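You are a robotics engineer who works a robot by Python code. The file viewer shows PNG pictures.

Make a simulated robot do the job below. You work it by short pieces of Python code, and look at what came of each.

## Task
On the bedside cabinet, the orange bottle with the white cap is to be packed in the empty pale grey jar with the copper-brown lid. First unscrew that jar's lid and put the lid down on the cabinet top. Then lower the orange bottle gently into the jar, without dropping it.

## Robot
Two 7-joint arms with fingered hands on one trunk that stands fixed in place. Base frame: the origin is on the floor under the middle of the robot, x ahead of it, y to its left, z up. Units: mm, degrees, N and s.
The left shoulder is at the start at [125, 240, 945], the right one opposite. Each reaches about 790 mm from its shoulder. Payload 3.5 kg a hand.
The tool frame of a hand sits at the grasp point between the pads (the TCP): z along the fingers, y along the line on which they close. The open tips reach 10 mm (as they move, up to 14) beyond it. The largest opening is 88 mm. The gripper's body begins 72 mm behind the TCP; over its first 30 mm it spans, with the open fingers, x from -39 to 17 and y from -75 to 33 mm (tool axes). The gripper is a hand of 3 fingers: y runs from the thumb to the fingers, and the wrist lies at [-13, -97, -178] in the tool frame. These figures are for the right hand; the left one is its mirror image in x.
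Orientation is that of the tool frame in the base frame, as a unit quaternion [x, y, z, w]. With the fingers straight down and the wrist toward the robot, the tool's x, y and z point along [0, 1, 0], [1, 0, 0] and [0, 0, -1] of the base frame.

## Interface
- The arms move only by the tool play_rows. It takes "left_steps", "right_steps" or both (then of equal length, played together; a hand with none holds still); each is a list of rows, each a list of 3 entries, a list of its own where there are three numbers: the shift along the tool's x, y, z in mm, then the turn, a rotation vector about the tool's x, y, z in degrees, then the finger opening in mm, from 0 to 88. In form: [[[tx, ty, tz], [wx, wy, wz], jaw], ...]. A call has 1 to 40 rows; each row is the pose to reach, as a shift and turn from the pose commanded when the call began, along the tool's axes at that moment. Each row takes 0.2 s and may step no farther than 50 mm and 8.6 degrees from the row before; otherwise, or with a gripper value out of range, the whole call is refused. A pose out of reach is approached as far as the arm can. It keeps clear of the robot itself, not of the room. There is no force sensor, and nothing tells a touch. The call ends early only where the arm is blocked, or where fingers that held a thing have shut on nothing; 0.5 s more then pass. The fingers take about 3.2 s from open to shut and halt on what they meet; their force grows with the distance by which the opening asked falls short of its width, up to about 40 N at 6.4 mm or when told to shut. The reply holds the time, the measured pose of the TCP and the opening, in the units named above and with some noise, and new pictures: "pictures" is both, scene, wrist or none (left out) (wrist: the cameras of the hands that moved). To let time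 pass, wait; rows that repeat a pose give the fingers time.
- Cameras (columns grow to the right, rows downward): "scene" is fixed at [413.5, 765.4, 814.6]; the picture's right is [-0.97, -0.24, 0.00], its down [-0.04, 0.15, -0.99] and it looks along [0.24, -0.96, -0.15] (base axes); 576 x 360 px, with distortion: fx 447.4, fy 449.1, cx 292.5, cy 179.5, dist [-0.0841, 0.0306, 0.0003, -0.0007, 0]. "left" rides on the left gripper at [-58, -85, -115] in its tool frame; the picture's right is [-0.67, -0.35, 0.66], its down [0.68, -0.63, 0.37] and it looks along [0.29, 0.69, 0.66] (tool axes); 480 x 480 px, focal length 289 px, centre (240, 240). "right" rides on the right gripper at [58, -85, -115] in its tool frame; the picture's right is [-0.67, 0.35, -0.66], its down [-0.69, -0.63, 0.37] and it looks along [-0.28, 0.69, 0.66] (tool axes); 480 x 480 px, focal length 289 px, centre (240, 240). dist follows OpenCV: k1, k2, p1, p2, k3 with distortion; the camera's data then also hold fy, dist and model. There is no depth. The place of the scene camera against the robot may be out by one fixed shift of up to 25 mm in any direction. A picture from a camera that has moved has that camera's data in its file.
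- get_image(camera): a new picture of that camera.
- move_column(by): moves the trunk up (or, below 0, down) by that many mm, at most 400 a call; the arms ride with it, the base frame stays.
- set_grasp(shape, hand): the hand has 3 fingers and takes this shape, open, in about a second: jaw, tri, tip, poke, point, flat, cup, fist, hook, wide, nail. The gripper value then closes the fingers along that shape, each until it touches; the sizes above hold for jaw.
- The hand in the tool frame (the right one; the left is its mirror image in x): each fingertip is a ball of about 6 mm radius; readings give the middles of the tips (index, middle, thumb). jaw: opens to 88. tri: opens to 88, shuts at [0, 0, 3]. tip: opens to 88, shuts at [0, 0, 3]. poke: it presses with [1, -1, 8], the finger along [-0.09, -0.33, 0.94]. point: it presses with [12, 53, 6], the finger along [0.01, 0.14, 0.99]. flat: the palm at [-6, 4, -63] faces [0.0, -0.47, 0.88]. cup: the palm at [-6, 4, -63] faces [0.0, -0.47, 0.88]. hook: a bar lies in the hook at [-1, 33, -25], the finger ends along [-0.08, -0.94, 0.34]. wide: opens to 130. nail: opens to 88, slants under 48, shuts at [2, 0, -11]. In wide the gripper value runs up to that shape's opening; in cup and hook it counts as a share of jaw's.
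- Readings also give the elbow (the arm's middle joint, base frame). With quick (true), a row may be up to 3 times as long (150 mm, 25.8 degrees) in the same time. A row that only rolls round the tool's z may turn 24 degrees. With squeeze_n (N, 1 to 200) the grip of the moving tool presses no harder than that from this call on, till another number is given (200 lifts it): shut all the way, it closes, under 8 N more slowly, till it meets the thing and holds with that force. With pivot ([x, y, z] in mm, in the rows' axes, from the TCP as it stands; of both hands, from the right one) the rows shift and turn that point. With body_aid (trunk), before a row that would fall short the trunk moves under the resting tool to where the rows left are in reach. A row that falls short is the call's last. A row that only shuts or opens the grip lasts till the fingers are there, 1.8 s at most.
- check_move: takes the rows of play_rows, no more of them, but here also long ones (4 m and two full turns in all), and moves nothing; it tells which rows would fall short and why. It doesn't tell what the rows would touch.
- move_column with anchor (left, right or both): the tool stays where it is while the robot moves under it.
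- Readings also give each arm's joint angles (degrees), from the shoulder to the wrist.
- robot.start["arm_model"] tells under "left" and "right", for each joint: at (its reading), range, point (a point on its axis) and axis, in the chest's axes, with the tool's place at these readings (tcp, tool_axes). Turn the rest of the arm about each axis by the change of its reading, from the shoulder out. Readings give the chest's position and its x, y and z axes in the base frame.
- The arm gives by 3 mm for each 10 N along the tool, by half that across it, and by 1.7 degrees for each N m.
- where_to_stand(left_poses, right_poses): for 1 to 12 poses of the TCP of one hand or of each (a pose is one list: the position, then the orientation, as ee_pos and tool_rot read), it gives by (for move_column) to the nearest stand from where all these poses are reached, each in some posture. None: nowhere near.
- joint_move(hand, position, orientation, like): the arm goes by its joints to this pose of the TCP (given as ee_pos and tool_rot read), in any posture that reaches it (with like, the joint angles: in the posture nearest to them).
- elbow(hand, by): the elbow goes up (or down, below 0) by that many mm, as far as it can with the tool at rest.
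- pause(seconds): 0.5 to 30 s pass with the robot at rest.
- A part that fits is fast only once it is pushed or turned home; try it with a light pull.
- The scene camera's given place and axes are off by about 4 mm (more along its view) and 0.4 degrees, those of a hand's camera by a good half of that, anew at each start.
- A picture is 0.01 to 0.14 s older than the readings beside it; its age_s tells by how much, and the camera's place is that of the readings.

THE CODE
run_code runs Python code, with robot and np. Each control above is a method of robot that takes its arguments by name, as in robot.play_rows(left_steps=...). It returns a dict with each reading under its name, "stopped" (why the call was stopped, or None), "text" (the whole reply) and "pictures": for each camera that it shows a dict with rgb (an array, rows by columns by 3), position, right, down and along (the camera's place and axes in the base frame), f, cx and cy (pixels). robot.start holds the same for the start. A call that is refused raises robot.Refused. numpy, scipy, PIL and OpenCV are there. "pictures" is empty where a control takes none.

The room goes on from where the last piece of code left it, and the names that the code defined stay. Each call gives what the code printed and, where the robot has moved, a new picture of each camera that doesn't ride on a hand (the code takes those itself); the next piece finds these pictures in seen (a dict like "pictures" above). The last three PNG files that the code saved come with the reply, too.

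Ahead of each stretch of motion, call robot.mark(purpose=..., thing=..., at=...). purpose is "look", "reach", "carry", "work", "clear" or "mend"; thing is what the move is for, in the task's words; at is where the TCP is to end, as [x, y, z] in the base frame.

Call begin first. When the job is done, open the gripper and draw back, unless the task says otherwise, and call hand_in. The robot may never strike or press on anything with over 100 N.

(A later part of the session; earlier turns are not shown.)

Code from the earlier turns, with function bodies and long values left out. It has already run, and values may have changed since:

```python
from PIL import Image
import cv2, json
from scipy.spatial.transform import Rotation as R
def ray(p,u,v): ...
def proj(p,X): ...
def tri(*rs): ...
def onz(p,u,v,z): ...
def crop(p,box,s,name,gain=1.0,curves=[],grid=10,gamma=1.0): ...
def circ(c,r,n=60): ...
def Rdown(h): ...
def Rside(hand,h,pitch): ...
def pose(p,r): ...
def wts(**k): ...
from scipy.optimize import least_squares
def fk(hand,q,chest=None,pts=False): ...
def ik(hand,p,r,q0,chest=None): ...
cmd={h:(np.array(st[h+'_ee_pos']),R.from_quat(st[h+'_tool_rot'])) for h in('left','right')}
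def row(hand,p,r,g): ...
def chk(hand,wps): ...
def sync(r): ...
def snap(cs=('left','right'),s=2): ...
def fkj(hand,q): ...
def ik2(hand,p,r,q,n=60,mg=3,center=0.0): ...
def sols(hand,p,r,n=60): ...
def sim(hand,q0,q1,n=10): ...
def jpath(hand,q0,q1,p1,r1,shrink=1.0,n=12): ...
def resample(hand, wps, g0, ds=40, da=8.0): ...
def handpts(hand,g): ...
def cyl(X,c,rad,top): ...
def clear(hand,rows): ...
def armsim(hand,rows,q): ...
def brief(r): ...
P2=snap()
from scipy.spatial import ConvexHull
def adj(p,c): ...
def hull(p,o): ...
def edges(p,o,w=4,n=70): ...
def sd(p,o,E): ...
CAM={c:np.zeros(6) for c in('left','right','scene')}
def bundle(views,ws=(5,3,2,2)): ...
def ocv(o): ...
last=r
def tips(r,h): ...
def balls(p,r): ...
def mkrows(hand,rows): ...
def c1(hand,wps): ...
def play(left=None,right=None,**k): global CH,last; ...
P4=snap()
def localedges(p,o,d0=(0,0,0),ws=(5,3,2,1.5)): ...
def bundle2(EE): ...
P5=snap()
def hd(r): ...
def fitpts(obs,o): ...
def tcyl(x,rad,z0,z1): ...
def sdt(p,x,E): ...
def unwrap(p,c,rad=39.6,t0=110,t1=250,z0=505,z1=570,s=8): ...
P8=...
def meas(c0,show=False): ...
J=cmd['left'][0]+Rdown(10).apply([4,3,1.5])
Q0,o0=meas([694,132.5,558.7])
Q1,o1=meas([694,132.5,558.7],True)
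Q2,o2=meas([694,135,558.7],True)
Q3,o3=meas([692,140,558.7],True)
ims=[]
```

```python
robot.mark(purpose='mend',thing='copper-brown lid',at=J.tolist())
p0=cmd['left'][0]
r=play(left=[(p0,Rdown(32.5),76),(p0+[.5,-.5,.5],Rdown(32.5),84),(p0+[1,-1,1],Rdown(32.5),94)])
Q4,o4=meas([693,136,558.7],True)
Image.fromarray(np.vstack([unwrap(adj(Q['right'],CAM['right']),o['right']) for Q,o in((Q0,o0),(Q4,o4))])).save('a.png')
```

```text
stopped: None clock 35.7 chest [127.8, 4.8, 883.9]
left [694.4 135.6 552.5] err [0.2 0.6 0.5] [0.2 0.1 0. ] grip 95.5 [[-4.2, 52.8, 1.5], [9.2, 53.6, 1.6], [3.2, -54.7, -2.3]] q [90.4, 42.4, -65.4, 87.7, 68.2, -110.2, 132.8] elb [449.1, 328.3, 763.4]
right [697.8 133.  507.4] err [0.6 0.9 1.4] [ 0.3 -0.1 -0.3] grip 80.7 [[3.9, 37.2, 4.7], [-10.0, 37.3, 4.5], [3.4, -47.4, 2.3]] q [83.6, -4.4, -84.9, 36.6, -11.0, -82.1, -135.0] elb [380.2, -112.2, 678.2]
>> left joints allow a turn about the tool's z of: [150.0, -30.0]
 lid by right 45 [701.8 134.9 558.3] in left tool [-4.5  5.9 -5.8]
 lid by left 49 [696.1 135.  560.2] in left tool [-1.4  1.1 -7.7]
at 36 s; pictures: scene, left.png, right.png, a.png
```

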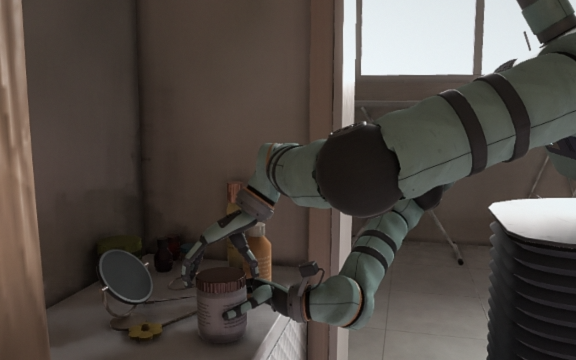

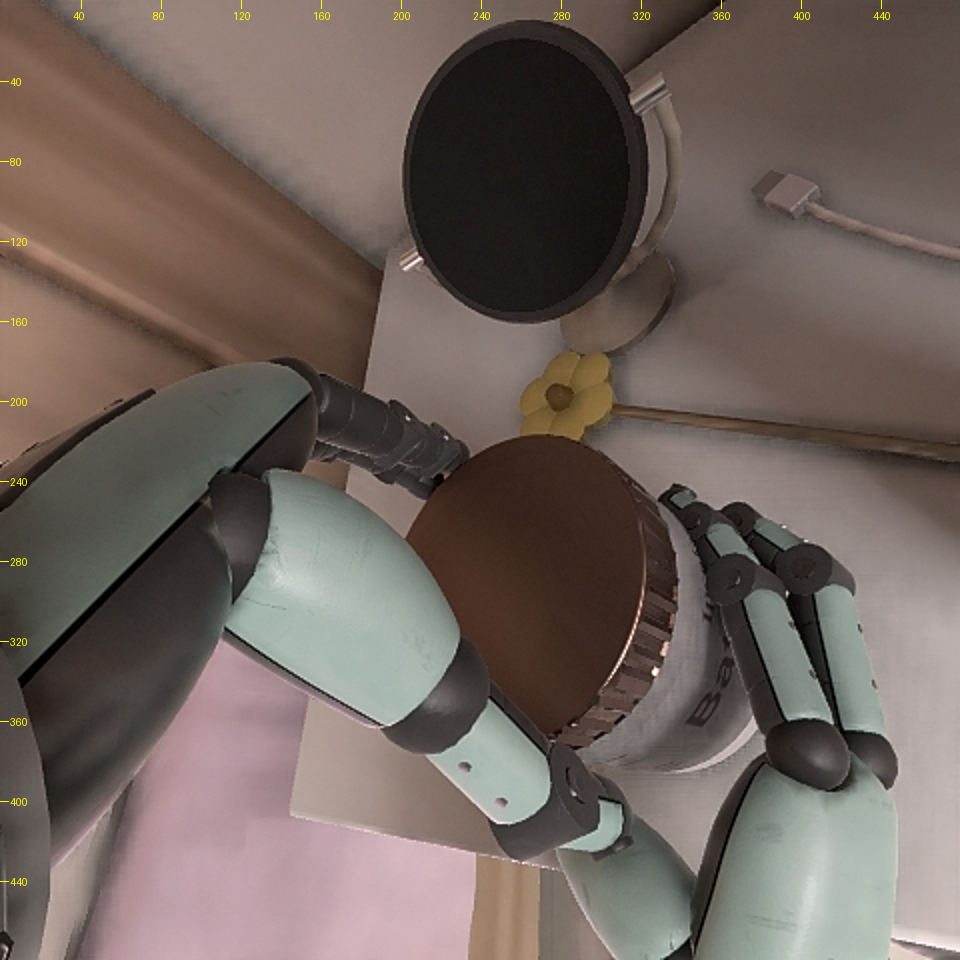

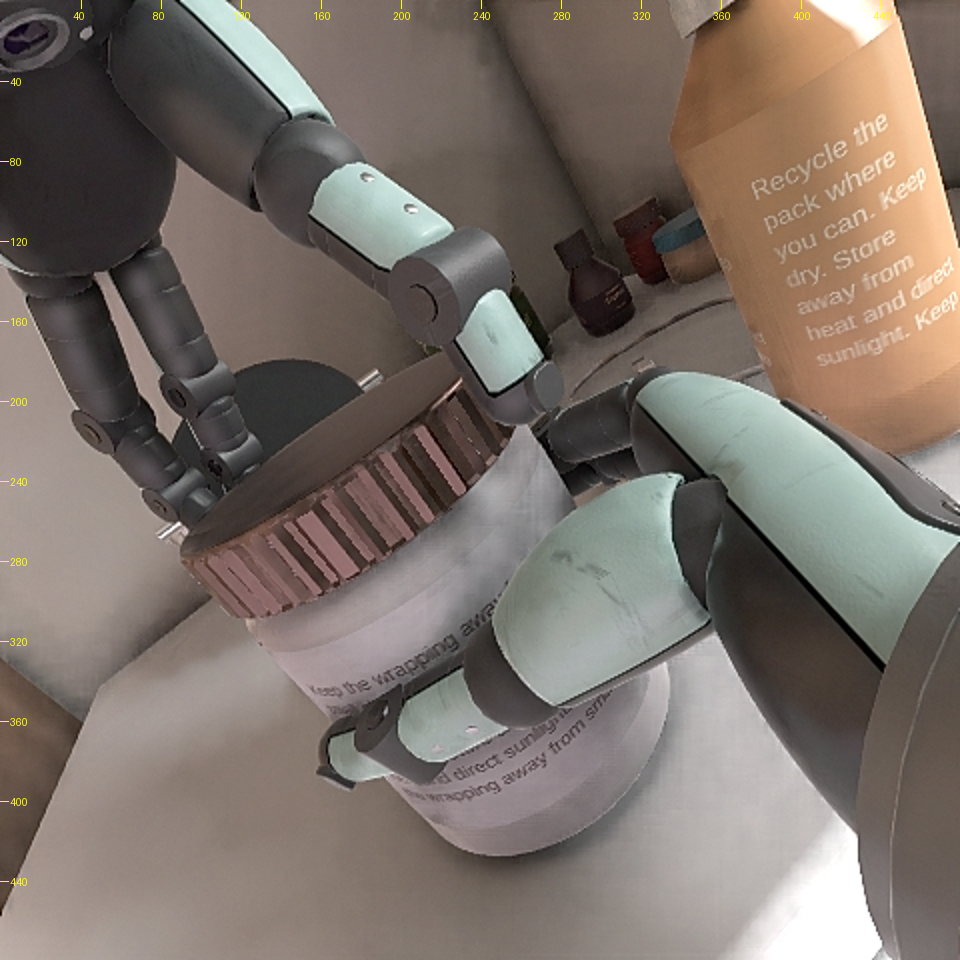

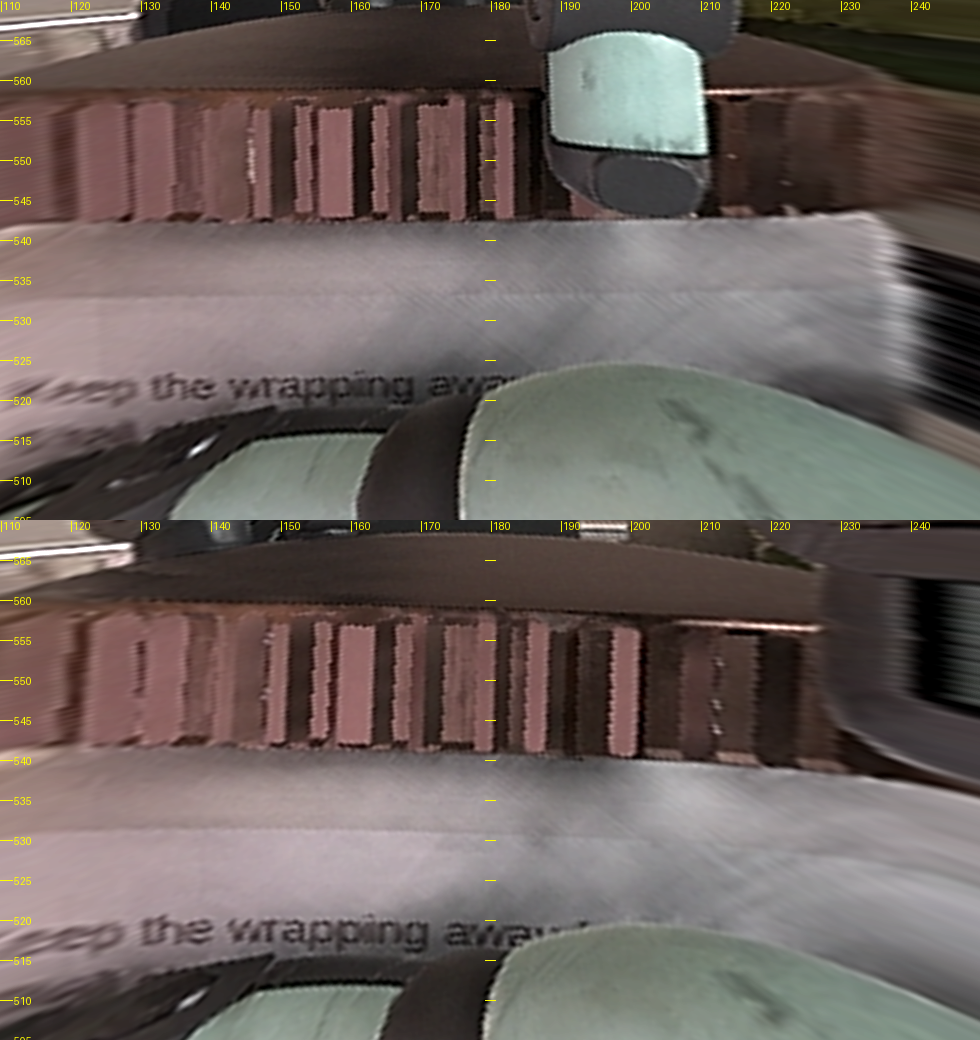

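```python
PROF=[(39.0,0),(39.7,-1.2),(39.7,-16.5),(39.5,-25),(39.5,-91),(38.3,-95.5),(35.5,-98.3)]
def jarpts(x,prof):
    Rt=R.from_rotvec(np.radians([x[3],x[4],0]));return np.vstack([x[:3]+Rt.apply(circ([0,0,z],r_,72)) for r_,z in prof])
def hull(p,o):
    if isinstance(o,tuple):uv=proj(p,jarpts(*o))
    else:
        x,y,z,rad,h=o;uv=proj(p,np.vstack([circ([x,y,z],rad,72),circ([x,y,z-h],rad,72)]))
    return uv,ConvexHull(uv)
def fit5(ps,x0,profs=None,ws=(7,5,3,2,2)):
    x=np.array(x0,float);profs=profs or (PROF[:3],PROF)
    for w in ws:
        E=[(p,pf,edges(p,(x,pf),w,120)) for p in ps for pf in profs]
        s=least_squares(lambda y:np.r_[np.concatenate([sd(p,(y,pf),e) for p,pf,e in E]),(y-x0)*.05],x,loss='cauchy',f_scale=max(.6,w/4));x=s.x
    return x,int((np.abs(s.fun)<.7).sum())
def sil(p,x,pf):
    X=jarpts(x,pf);return X[ConvexHull(proj(p,X)).vertices]
for nm,Q,x0 in(('P2',P2,[683.8,119,558.7,0,0]),('P8',P8,[695,126,558.7,0,0]),('Q0',Q0,[694,132.5,558.7,0,0]),('Q1',Q1,[694,135.5,558.7,0,0]),('Q2',Q2,[692,139,559,0,0]),('Q3',Q3,[688,142,560,-2,-1]),('Q4',Q4,[698,134,560,2,2])):
    print(nm,[(c,*[np.round(v,1) for v in fit5([adj(Q[c],CAM[c])],np.array(x0,float))]) for c in('right','left')])
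pr=adj(Q4['right'],CAM['right']);pl=adj(Q4['left'],CAM['left']);psn=adj(seen['scene'],CAM['scene'])
x4,n=fit5([pr,pl,psn],np.array([698,134,560,2,2.]));print(x4.round(1),n)
crop(pr,(60,140,360,440),3,'a.png',1.4,[sil(pr,x4,PROF),jarpts(x4,PROF[:1]),sil(pr,x4,PROF[:3])],grid=20,gamma=.8)
crop(psn,(170,220,320,355),7,'b.png',1.5,[sil(psn,x4,PROF),sil(psn,x4,PROF[:3])],gamma=.8)
crop(P5['right'],(20,120,300,320),4,'c.png',1.6,grid=20,gamma=.8)
```

```text
P2 [('right', array([679.8, 118. , 560.8,  -0. ,   0.3]), np.int64(192)), ('left', array([681.2, 119.7, 562.3,   0.3,   0.9]), np.int64(209))]
P8 [('right', array([693.9, 125.9, 559.1,   0.3,   0.1]), np.int64(142)), ('left', array([696.3, 126. , 559.1,   0.1,   0.6]), np.int64(110))]
Q0 [('right', array([693. , 132.7, 559.4,  -0.1,  -0.2]), np.int64(144)), ('left', array([695. , 133.3, 561.3,   0.3,   0.8]), np.int64(120))]
Q1 [('right', array([693. , 135.6, 558.9,  -0.3,   0.1]), np.int64(136)), ('left', array([694.7, 134.8, 560.9,  -0.6,   0.4]), np.int64(124))]
Q2 [('right', array([689.5, 138.3, 559.5,  -0.6,  -0.6]), np.int64(127)), ('left', array([693.6, 139.8, 560.4,  -1.3,  -0.2]), np.int64(128))]
Q3 [('right', array([686.3, 143.4, 560.7,  -2.4,  -1.1]), np.int64(138)), ('left', array([688.5, 143.4, 562.2,  -3.6,  -1.3]), np.int64(112))]
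Q4 [('right', array([693.3, 133.4, 560.2,   1.6,   1.2]), np.int64(136)), ('left', array([696.3, 134.5, 560.7,   1.7,   0.9]), np.int64(112))]
[696.7 134.6 559.9   1.3   1.1] 300
at 36 s; pictures: a.png, b.png, c.png
```

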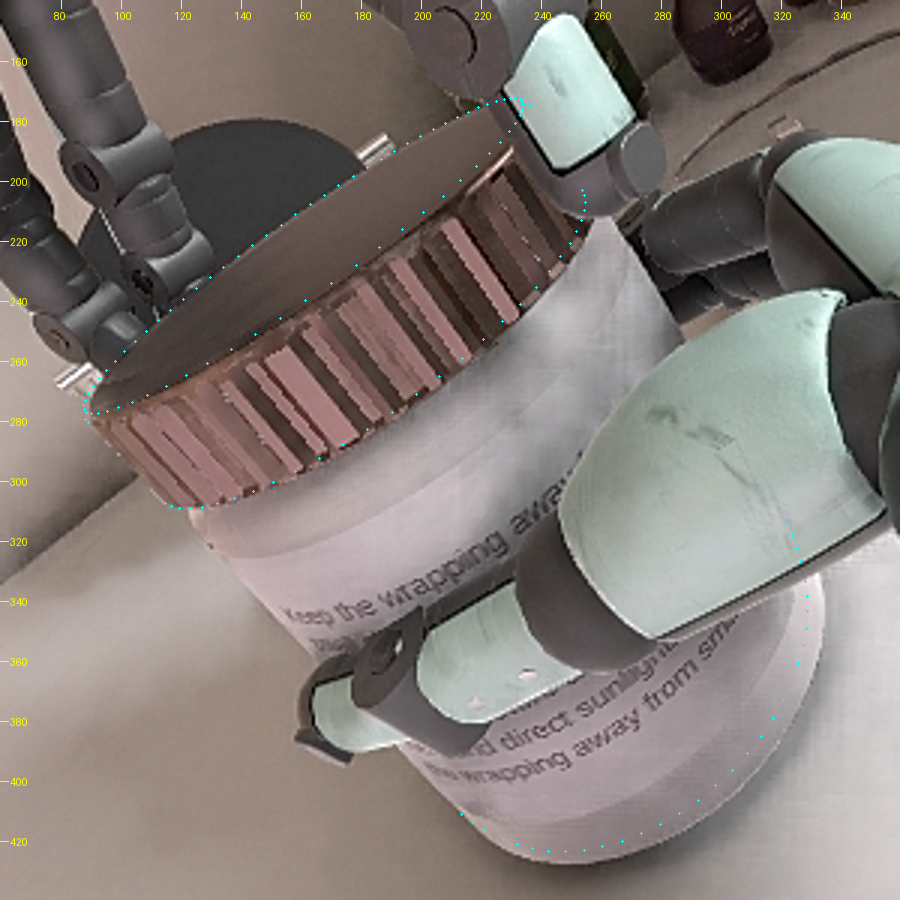

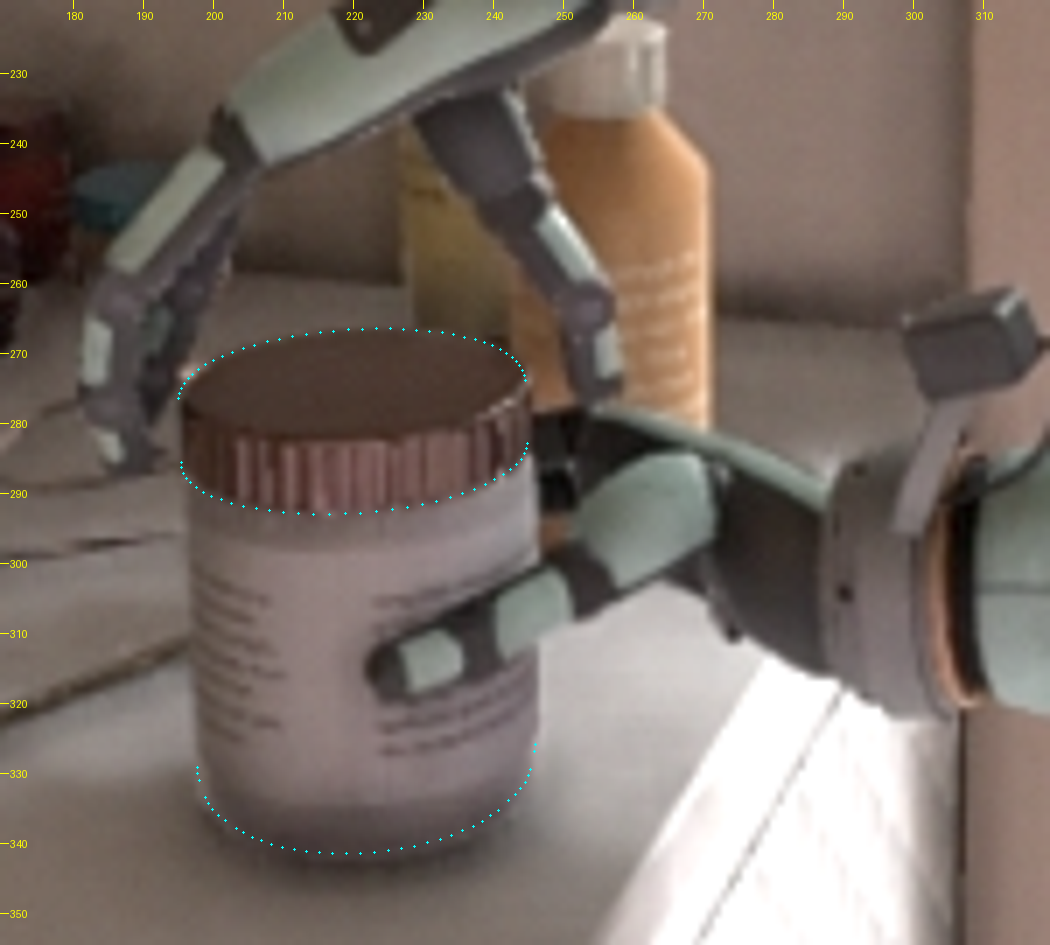

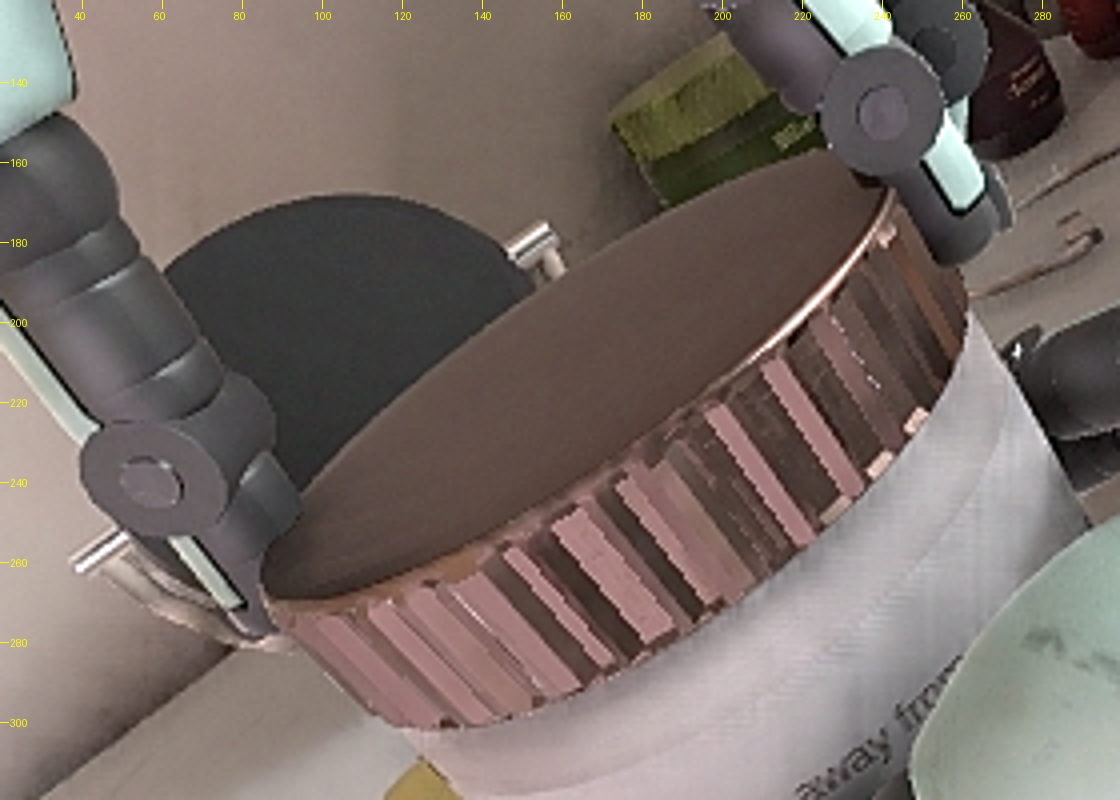

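```python
def unw(p,x,t0=125,t1=205,z0=-44,z1=2,s=6,k=14,rad=39.5):
    th=np.radians(np.arange(t0,t1,1/k));zz=np.arange(z1,z0,-1/s);T,Z=np.meshgrid(th,zz);Rt=R.from_rotvec(np.radians([x[3],x[4],0]))
    X=x[:3]+Rt.apply(np.stack([rad*np.cos(T),rad*np.sin(T),Z],-1).reshape(-1,3));uv=proj(p,X).reshape(*T.shape,2).astype(np.float32)
    return cv2.remap(p['rgb'],uv[...,0],uv[...,1],cv2.INTER_CUBIC)
U=[]
for nm,Q,x0 in(('P4',P4,[683.8,119,558.7,0,0]),('P8',P8,[695,126,558.7,0,0]),('Q1',Q1,[694,135.5,558.7,0,0]),('Q2',Q2,[692,139,559,0,0]),('Q3',Q3,[688,142,560,-2,-1]),('Q4',Q4,[698,134,560,2,2])):
    p=adj(Q['right'],CAM['right']);x,n=fit5([p],np.array(x0,float));U.append((nm,unw(p,x)))
g=lambda a:cv2.cvtColor(a,cv2.COLOR_RGB2GRAY).astype(np.float32)
T=g(U[0][1])[222:252,80:460];out=[]
for nm,a in U:
    m=cv2.matchTemplate(g(a)[200:],T,cv2.TM_CCOEFF_NORMED);v,u=np.unravel_index(m.argmax(),m.shape);print(nm,round(float(m.max()),2),'text shift deg',(u-80)/14,'dz',(v-22)/6)
    b=np.roll(a,(-(v-22),200-u),(0,1))[60:262];out.append(np.clip(b*1.5,0,255).astype(np.uint8))
Image.fromarray(np.vstack(out)).save('a.png')
```

```text
P4 1.0 text shift deg 0.0 dz 0.0
P8 0.86 text shift deg 10.142857142857142 dz -0.16666666666666666
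Q1 0.82 text shift deg 13.857142857142858 dz -0.16666666666666666
Q2 0.75 text shift deg 16.357142857142858 dz -0.16666666666666666
Q3 0.73 text shift deg 15.714285714285714 dz -0.16666666666666666
Q4 0.84 text shift deg 12.642857142857142 dz -0.16666666666666666
at 36 s; pictures: a.png
```

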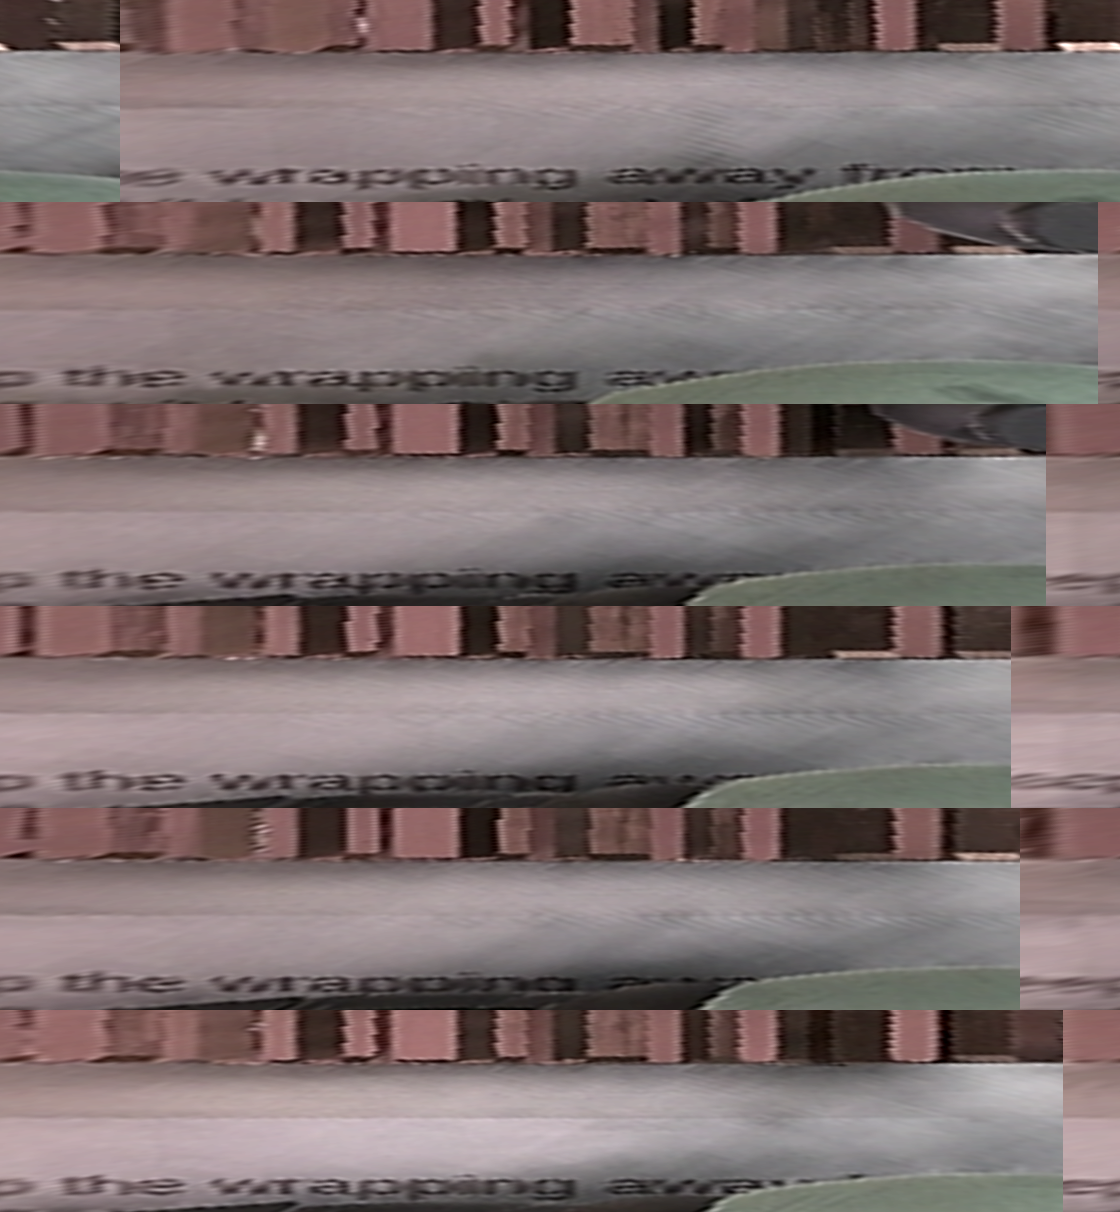

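```python
TT=T
def phase(p,x):
    a=unw(p,x);m=cv2.matchTemplate(g(a)[200:],TT,cv2.TM_CCOEFF_NORMED);v,u=np.unravel_index(m.argmax(),m.shape)
    return (u-80)/14,np.clip(np.roll(a,(-(v-22),200-u),(0,1))[60:262]*1.5,0,255).astype(np.uint8)
XJ={'right':np.array([693.3,133.4,560.2,1.6,1.2]),'left':np.array([696.3,134.5,560.7,1.7,.9])};strips=[out[-1]]
def watch(show=False):
    Q=snap() if show else {c:robot.get_image(camera=c)['pictures'][c] for c in('left','right')}
    for c in Q:XJ[c],n=fit5([adj(Q[c],CAM[c])],XJ[c],ws=(9,7,5,3,2,2))
    ts,b=phase(adj(Q['right'],CAM['right']),XJ['right']);strips.append(b)
    d=tips(last,'left')-XJ['left'][:3]
    print('  jar R',XJ['right'].round(1),'L',XJ['left'].round(1),'in tool',R.from_quat(last['left_tool_rot']).inv().apply(XJ['left'][:3]-last['left_ee_pos']).round(1),'text',round(ts,1),'tip angles',np.degrees(np.arctan2(d[:,1],d[:,0])).round(1))
    Image.fromarray(np.vstack(strips[-6:])).save('a.png');return Q
def brief(r):
    print('stopped:',r['stopped'],'clock',r['clock'])
    for h in('left','right'):
        p=np.array(r[h+'_ee_pos']);rr=R.from_quat(r[h+'_tool_rot'])
        print(' ',h,p,'err',(p-cmd[h][0]).round(1),np.degrees((rr*cmd[h][1].inv()).as_rotvec()).round(1),'grip',r[h+'_grip_width'],r[h+'_fingertips'])
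h0=32.5;G=cmd['left'][0]+Rdown(h0).apply([4.5,1.5,-1.2])
AX=G+Rdown(h0).apply([-6,-.5,0])
def onlid(h,cx=-6,dz=0,g=0):return (AX-Rdown(h).apply([cx,-.5,0])+[0,0,dz],Rdown(h),g)
robot.mark(purpose='work',thing='copper-brown lid',at=G.tolist())
r=play(left=[(G,Rdown(h0),90),(G,Rdown(h0),0)]);watch()
r=play(left=[onlid(h0+a,dz=-a/8) for a in(3,6,9,12)]);watch(True)
```

```text
stopped: None clock 37.8
  left [691.8 139.8 554.4] err [-1.2  0.2  1.2] [0.2 0.  0. ] grip 74.6 [[-4.7, 42.8, 4.6], [9.9, 38.2, 3.7], [1.0, -43.0, 3.7]]
  right [697.7 132.6 507.3] err [0.5 0.5 1.3] [ 0.5 -0.  -0.3] grip 80.6 [[3.7, 39.0, 3.5], [-8.9, 37.7, 3.7], [0.5, -45.8, 2.0]]
  jar R [692.6 133.9 559.2   0.1   0.3] L [696.1 134.4 560.4  -0.2  -0.2] in tool [-6.9  0.7 -6. ] text 13.0 tip angles [  35.5   56.6 -157.7]
stopped: None clock 39.1
  left [691.4 139.3 554.4] err [-0.6  0.4  2.7] [-0.2 -0.2 -1.3] grip 75.1 [[-7.2, 41.8, 3.0], [8.6, 40.5, 3.3], [8.7, -41.4, 1.9]]
  right [696.9 134.4 507.4] err [-0.3  2.3  1.4] [ 0.5 -0.   0.8] grip 80.6 [[4.3, 39.7, 3.8], [-8.9, 37.7, 3.7], [-1.2, -47.0, 2.6]]
  jar R [692.9 135.6 559.6  -0.    0.1] L [695.6 137.  559.8  -0.5   0.1] in tool [-4.6  1.5 -5.4] text 15.2 tip angles [  39.5   61.9 -154. ]
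at 39 s; pictures: scene, left.png, right.png, a.png
```

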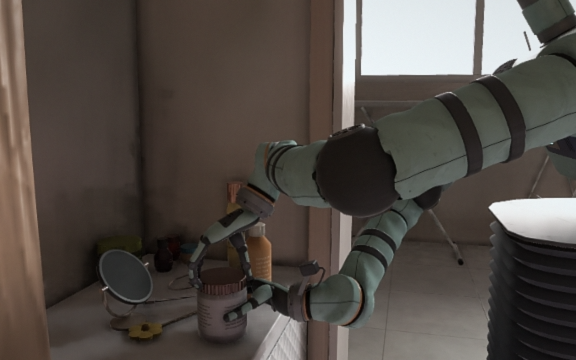

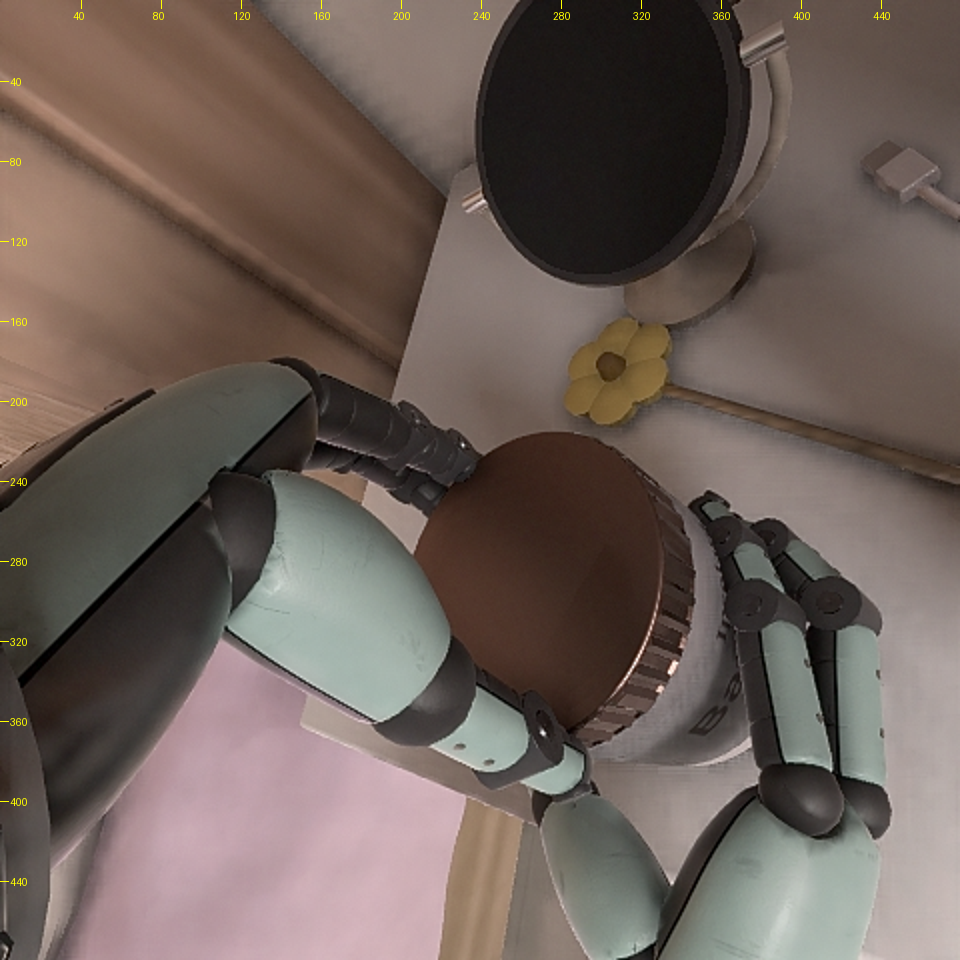

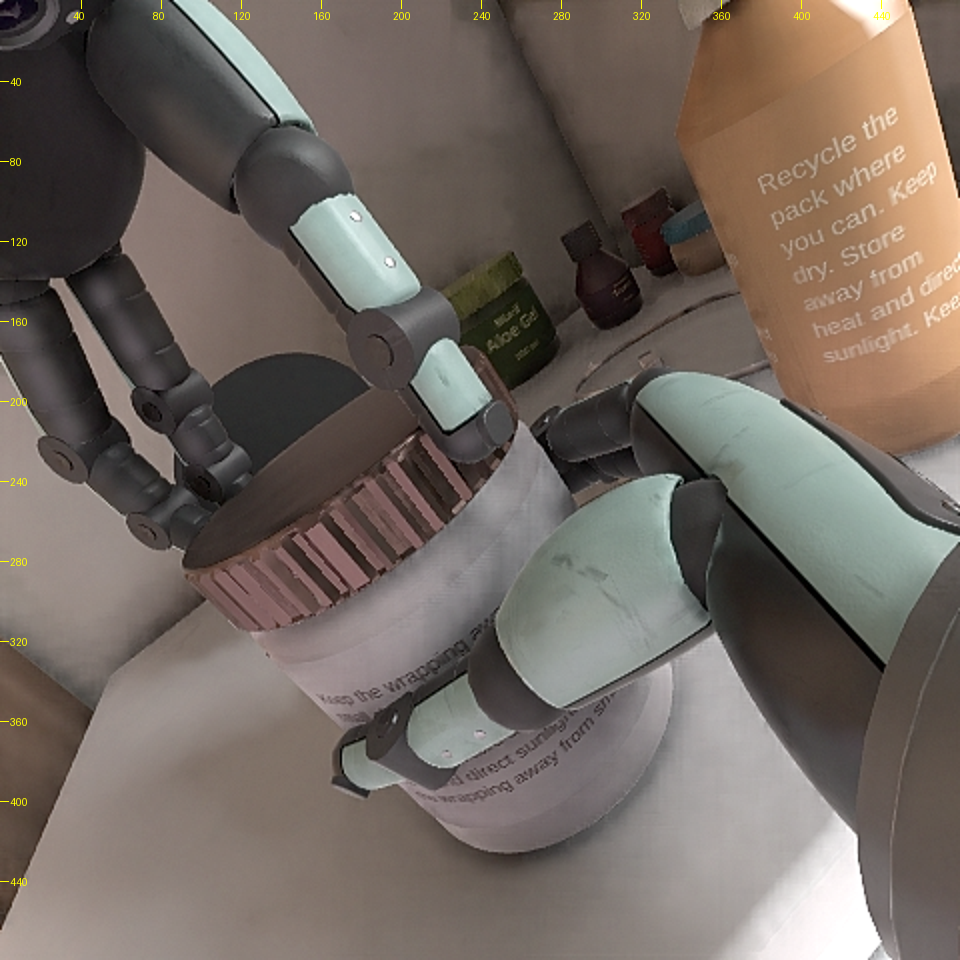

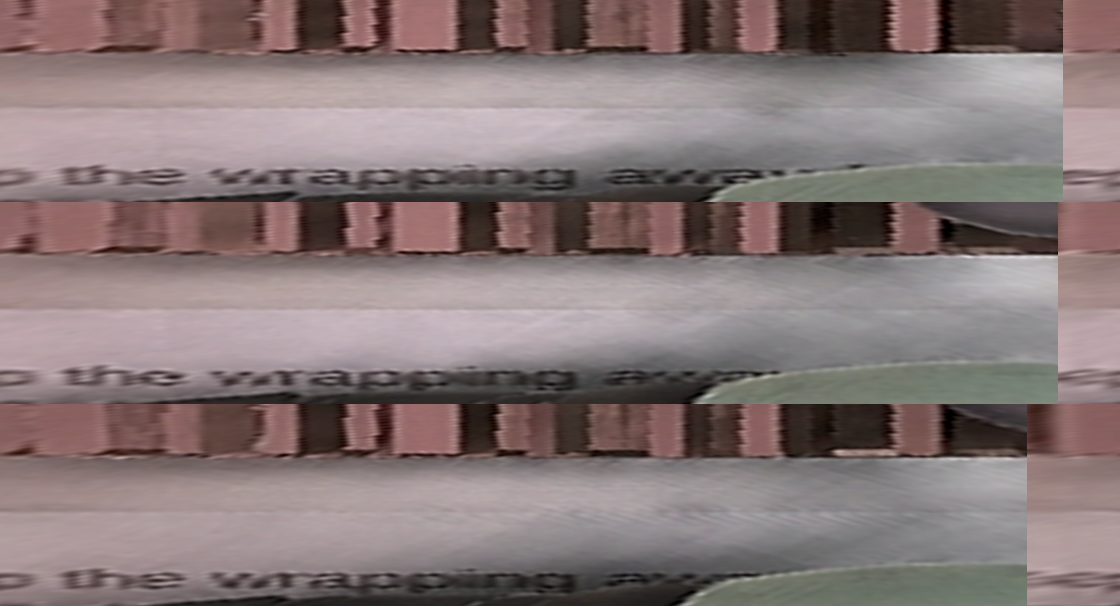

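```python
r=play(left=[onlid(h0+a,cx,-1.5) for a,cx in((14,-7),(16,-8),(18,-9))]);watch()
```

```text
stopped: None clock 40.0
  left [687.3 140.  552.9] err [-1.9 -0.4  1.2] [-0.  -0.4 -2.3] grip 75.8 [[-8.2, 43.8, 4.2], [8.1, 40.0, 2.7], [3.1, -40.7, 3.0]]
  right [696.  134.1 507.5] err [-1.2  2.   1.5] [0.7 0.3 1.8] grip 81.1 [[4.3, 39.7, 3.8], [-8.9, 37.7, 3.7], [-0.8, -45.3, 2.3]]
  jar R [690.7 136.5 559.6  -0.    0.2] L [693.7 137.6 560.4  -0.9  -0.2] in tool [-6.4  2.5 -7.5] text 17.3 tip angles [  45.6   69.3 -144.2]
at 40 s; pictures: scene, a.png
```

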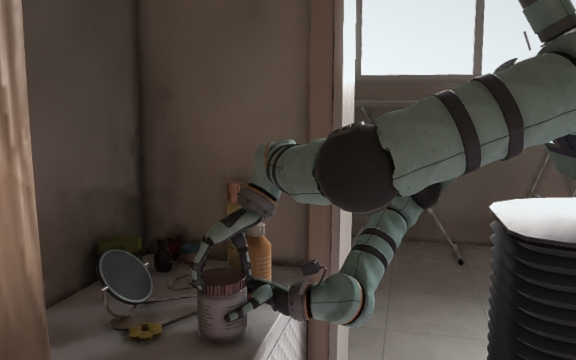

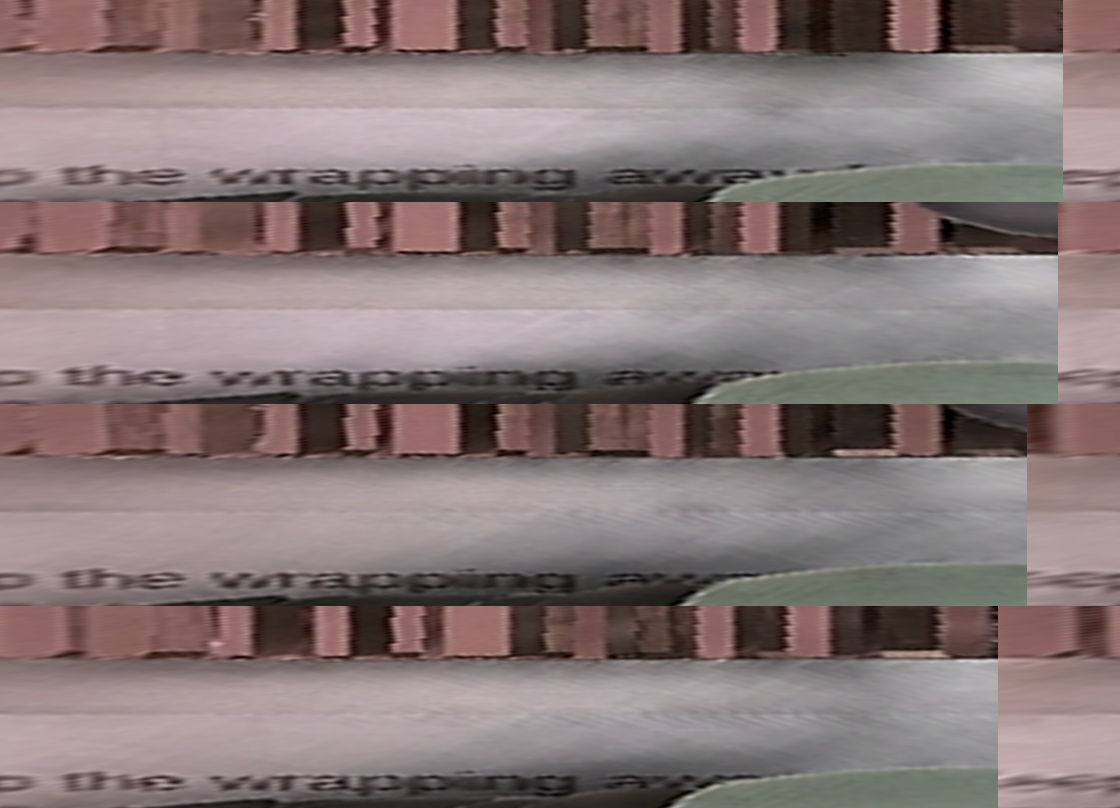

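```python
r=play(left=[onlid(h0+a,cx,-1.3) for a,cx in((20.5,-9),(23,-9),(26,-8.5),(29,-8),(32,-7.5))]);watch()
```

```text
stopped: None clock 41.5
  left [688.6 136.9 553.1] err [-0.7 -1.   1.2] [ 0.3 -0.3 -0.2] grip 74.3 [[-4.3, 43.3, 3.8], [10.9, 37.4, 2.7], [0.2, -41.8, 2.9]]
  right [699.8 132.6 506.6] err [2.6 0.5 0.6] [ 0.3 -0.1 -0.4] grip 74.0 [[5.4, 41.1, 3.4], [-8.5, 39.2, 4.5], [0.0, -45.2, 2.5]]
  jar R [695.1 133.7 558.9  -0.1   0.5] L [697.7 135.3 560.2  -0.8   0.2] in tool [-8.9  2.5 -7.1] text 13.6 tip angles [  70.8   93.9 -127.3]
at 41 s; pictures: scene, a.png
```

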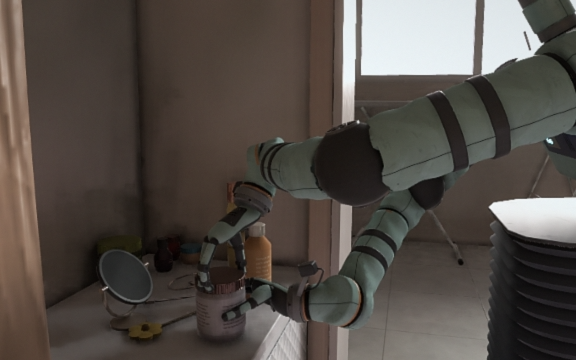

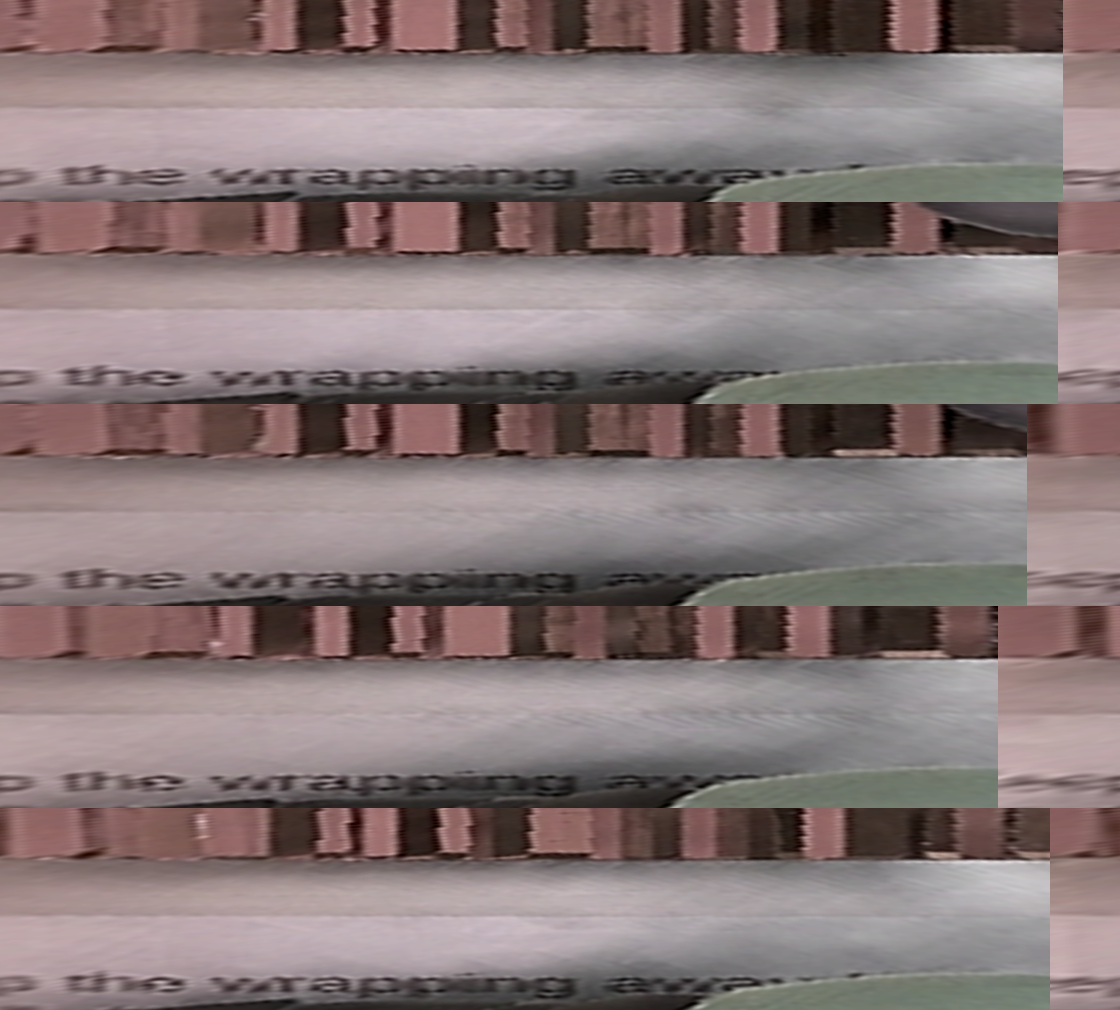

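```python
print(AX,last['left_joint angles'])
hs=list(range(70,121,5));print(hs,c1('left',[onlid(h,-8.5) for h in hs]))
hs=[80,95]+list(range(80,-101,-20))+[-105,-110,-115,-120,-125];print(hs,c1('left',[onlid(h,0) for h in hs]))
hs=[80,95]+list(range(80,-101,-30))+[-110]+list(range(-90,91,30))+[95,100,105,110];print(hs,c1('left',[onlid(h,0) for h in hs]))
```

```text
[695.84885584 134.24118289 553.2       ] [93.8, 33.3, -64.8, 74.3, 87.2, -135.3, 170.7]
[70, 75, 80, 85, 90, 95, 100, 105, 110, 115, 120] left hand would fall short: row 11 (row 11: the arm would meet the robot's body; short by 1.0 mm and 8.0 degrees; another posture of the arm reaches the last pose; with body_aid the robot looks for a place from which the rows are in reach)
[80, 95, 80, 60, 40, 20, 0, -20, -40, -60, -80, -100, -105, -110, -115, -120, -125] every row is in reach
[80, 95, 80, 50, 20, -10, -40, -70, -100, -110, -90, -60, -30, 0, 30, 60, 90, 95, 100, 105, 110] every row is in reach
at 41 s; pictures: scene
```

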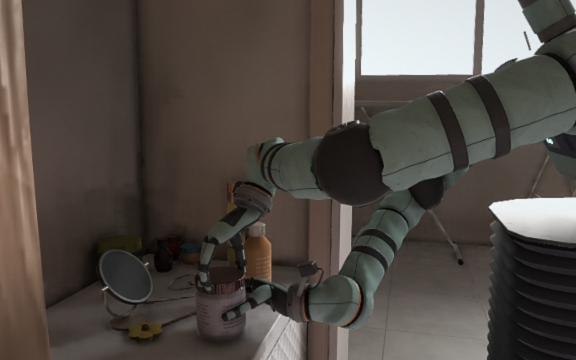

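```python
r=play(left=[onlid(h,-8.5,dz) for h,dz in((70,-.8),(77,-.4),(84,0),(90,.3),(95,.5))],squeeze_n=16);watch(True);print(last['left_joint angles'],last['left_elbow'])
```

```text
stopped: None clock 43.0
  left [687.2 133.8 555.8] err [-0.1 -0.2  2.1] [ 0.1 -0.3  0. ] grip 76.7 [[-4.9, 43.9, 4.2], [10.4, 38.8, 4.1], [1.2, -42.8, 2.7]]
  right [697.5 133.1 506.6] err [0.3 1.  0.6] [ 0.3 -0.1 -0.3] grip 74.1 [[5.4, 41.1, 3.4], [-8.5, 39.2, 4.5], [0.0, -45.2, 2.5]]
  jar R [693.4 133.7 558.9  -0.1   0.5] L [696.2 135.6 560.7  -1.2  -0.3] in tool [-9.1  1.  -4.9] text 13.8 tip angles [100.6 122.3 -98.2]
[84.4, -2.1, 2.5, 52.6, 32.6, -158.4, 174.1] [418.0, 138.6, 702.6]
at 43 s; pictures: scene, left.png, right.png, a.png
```

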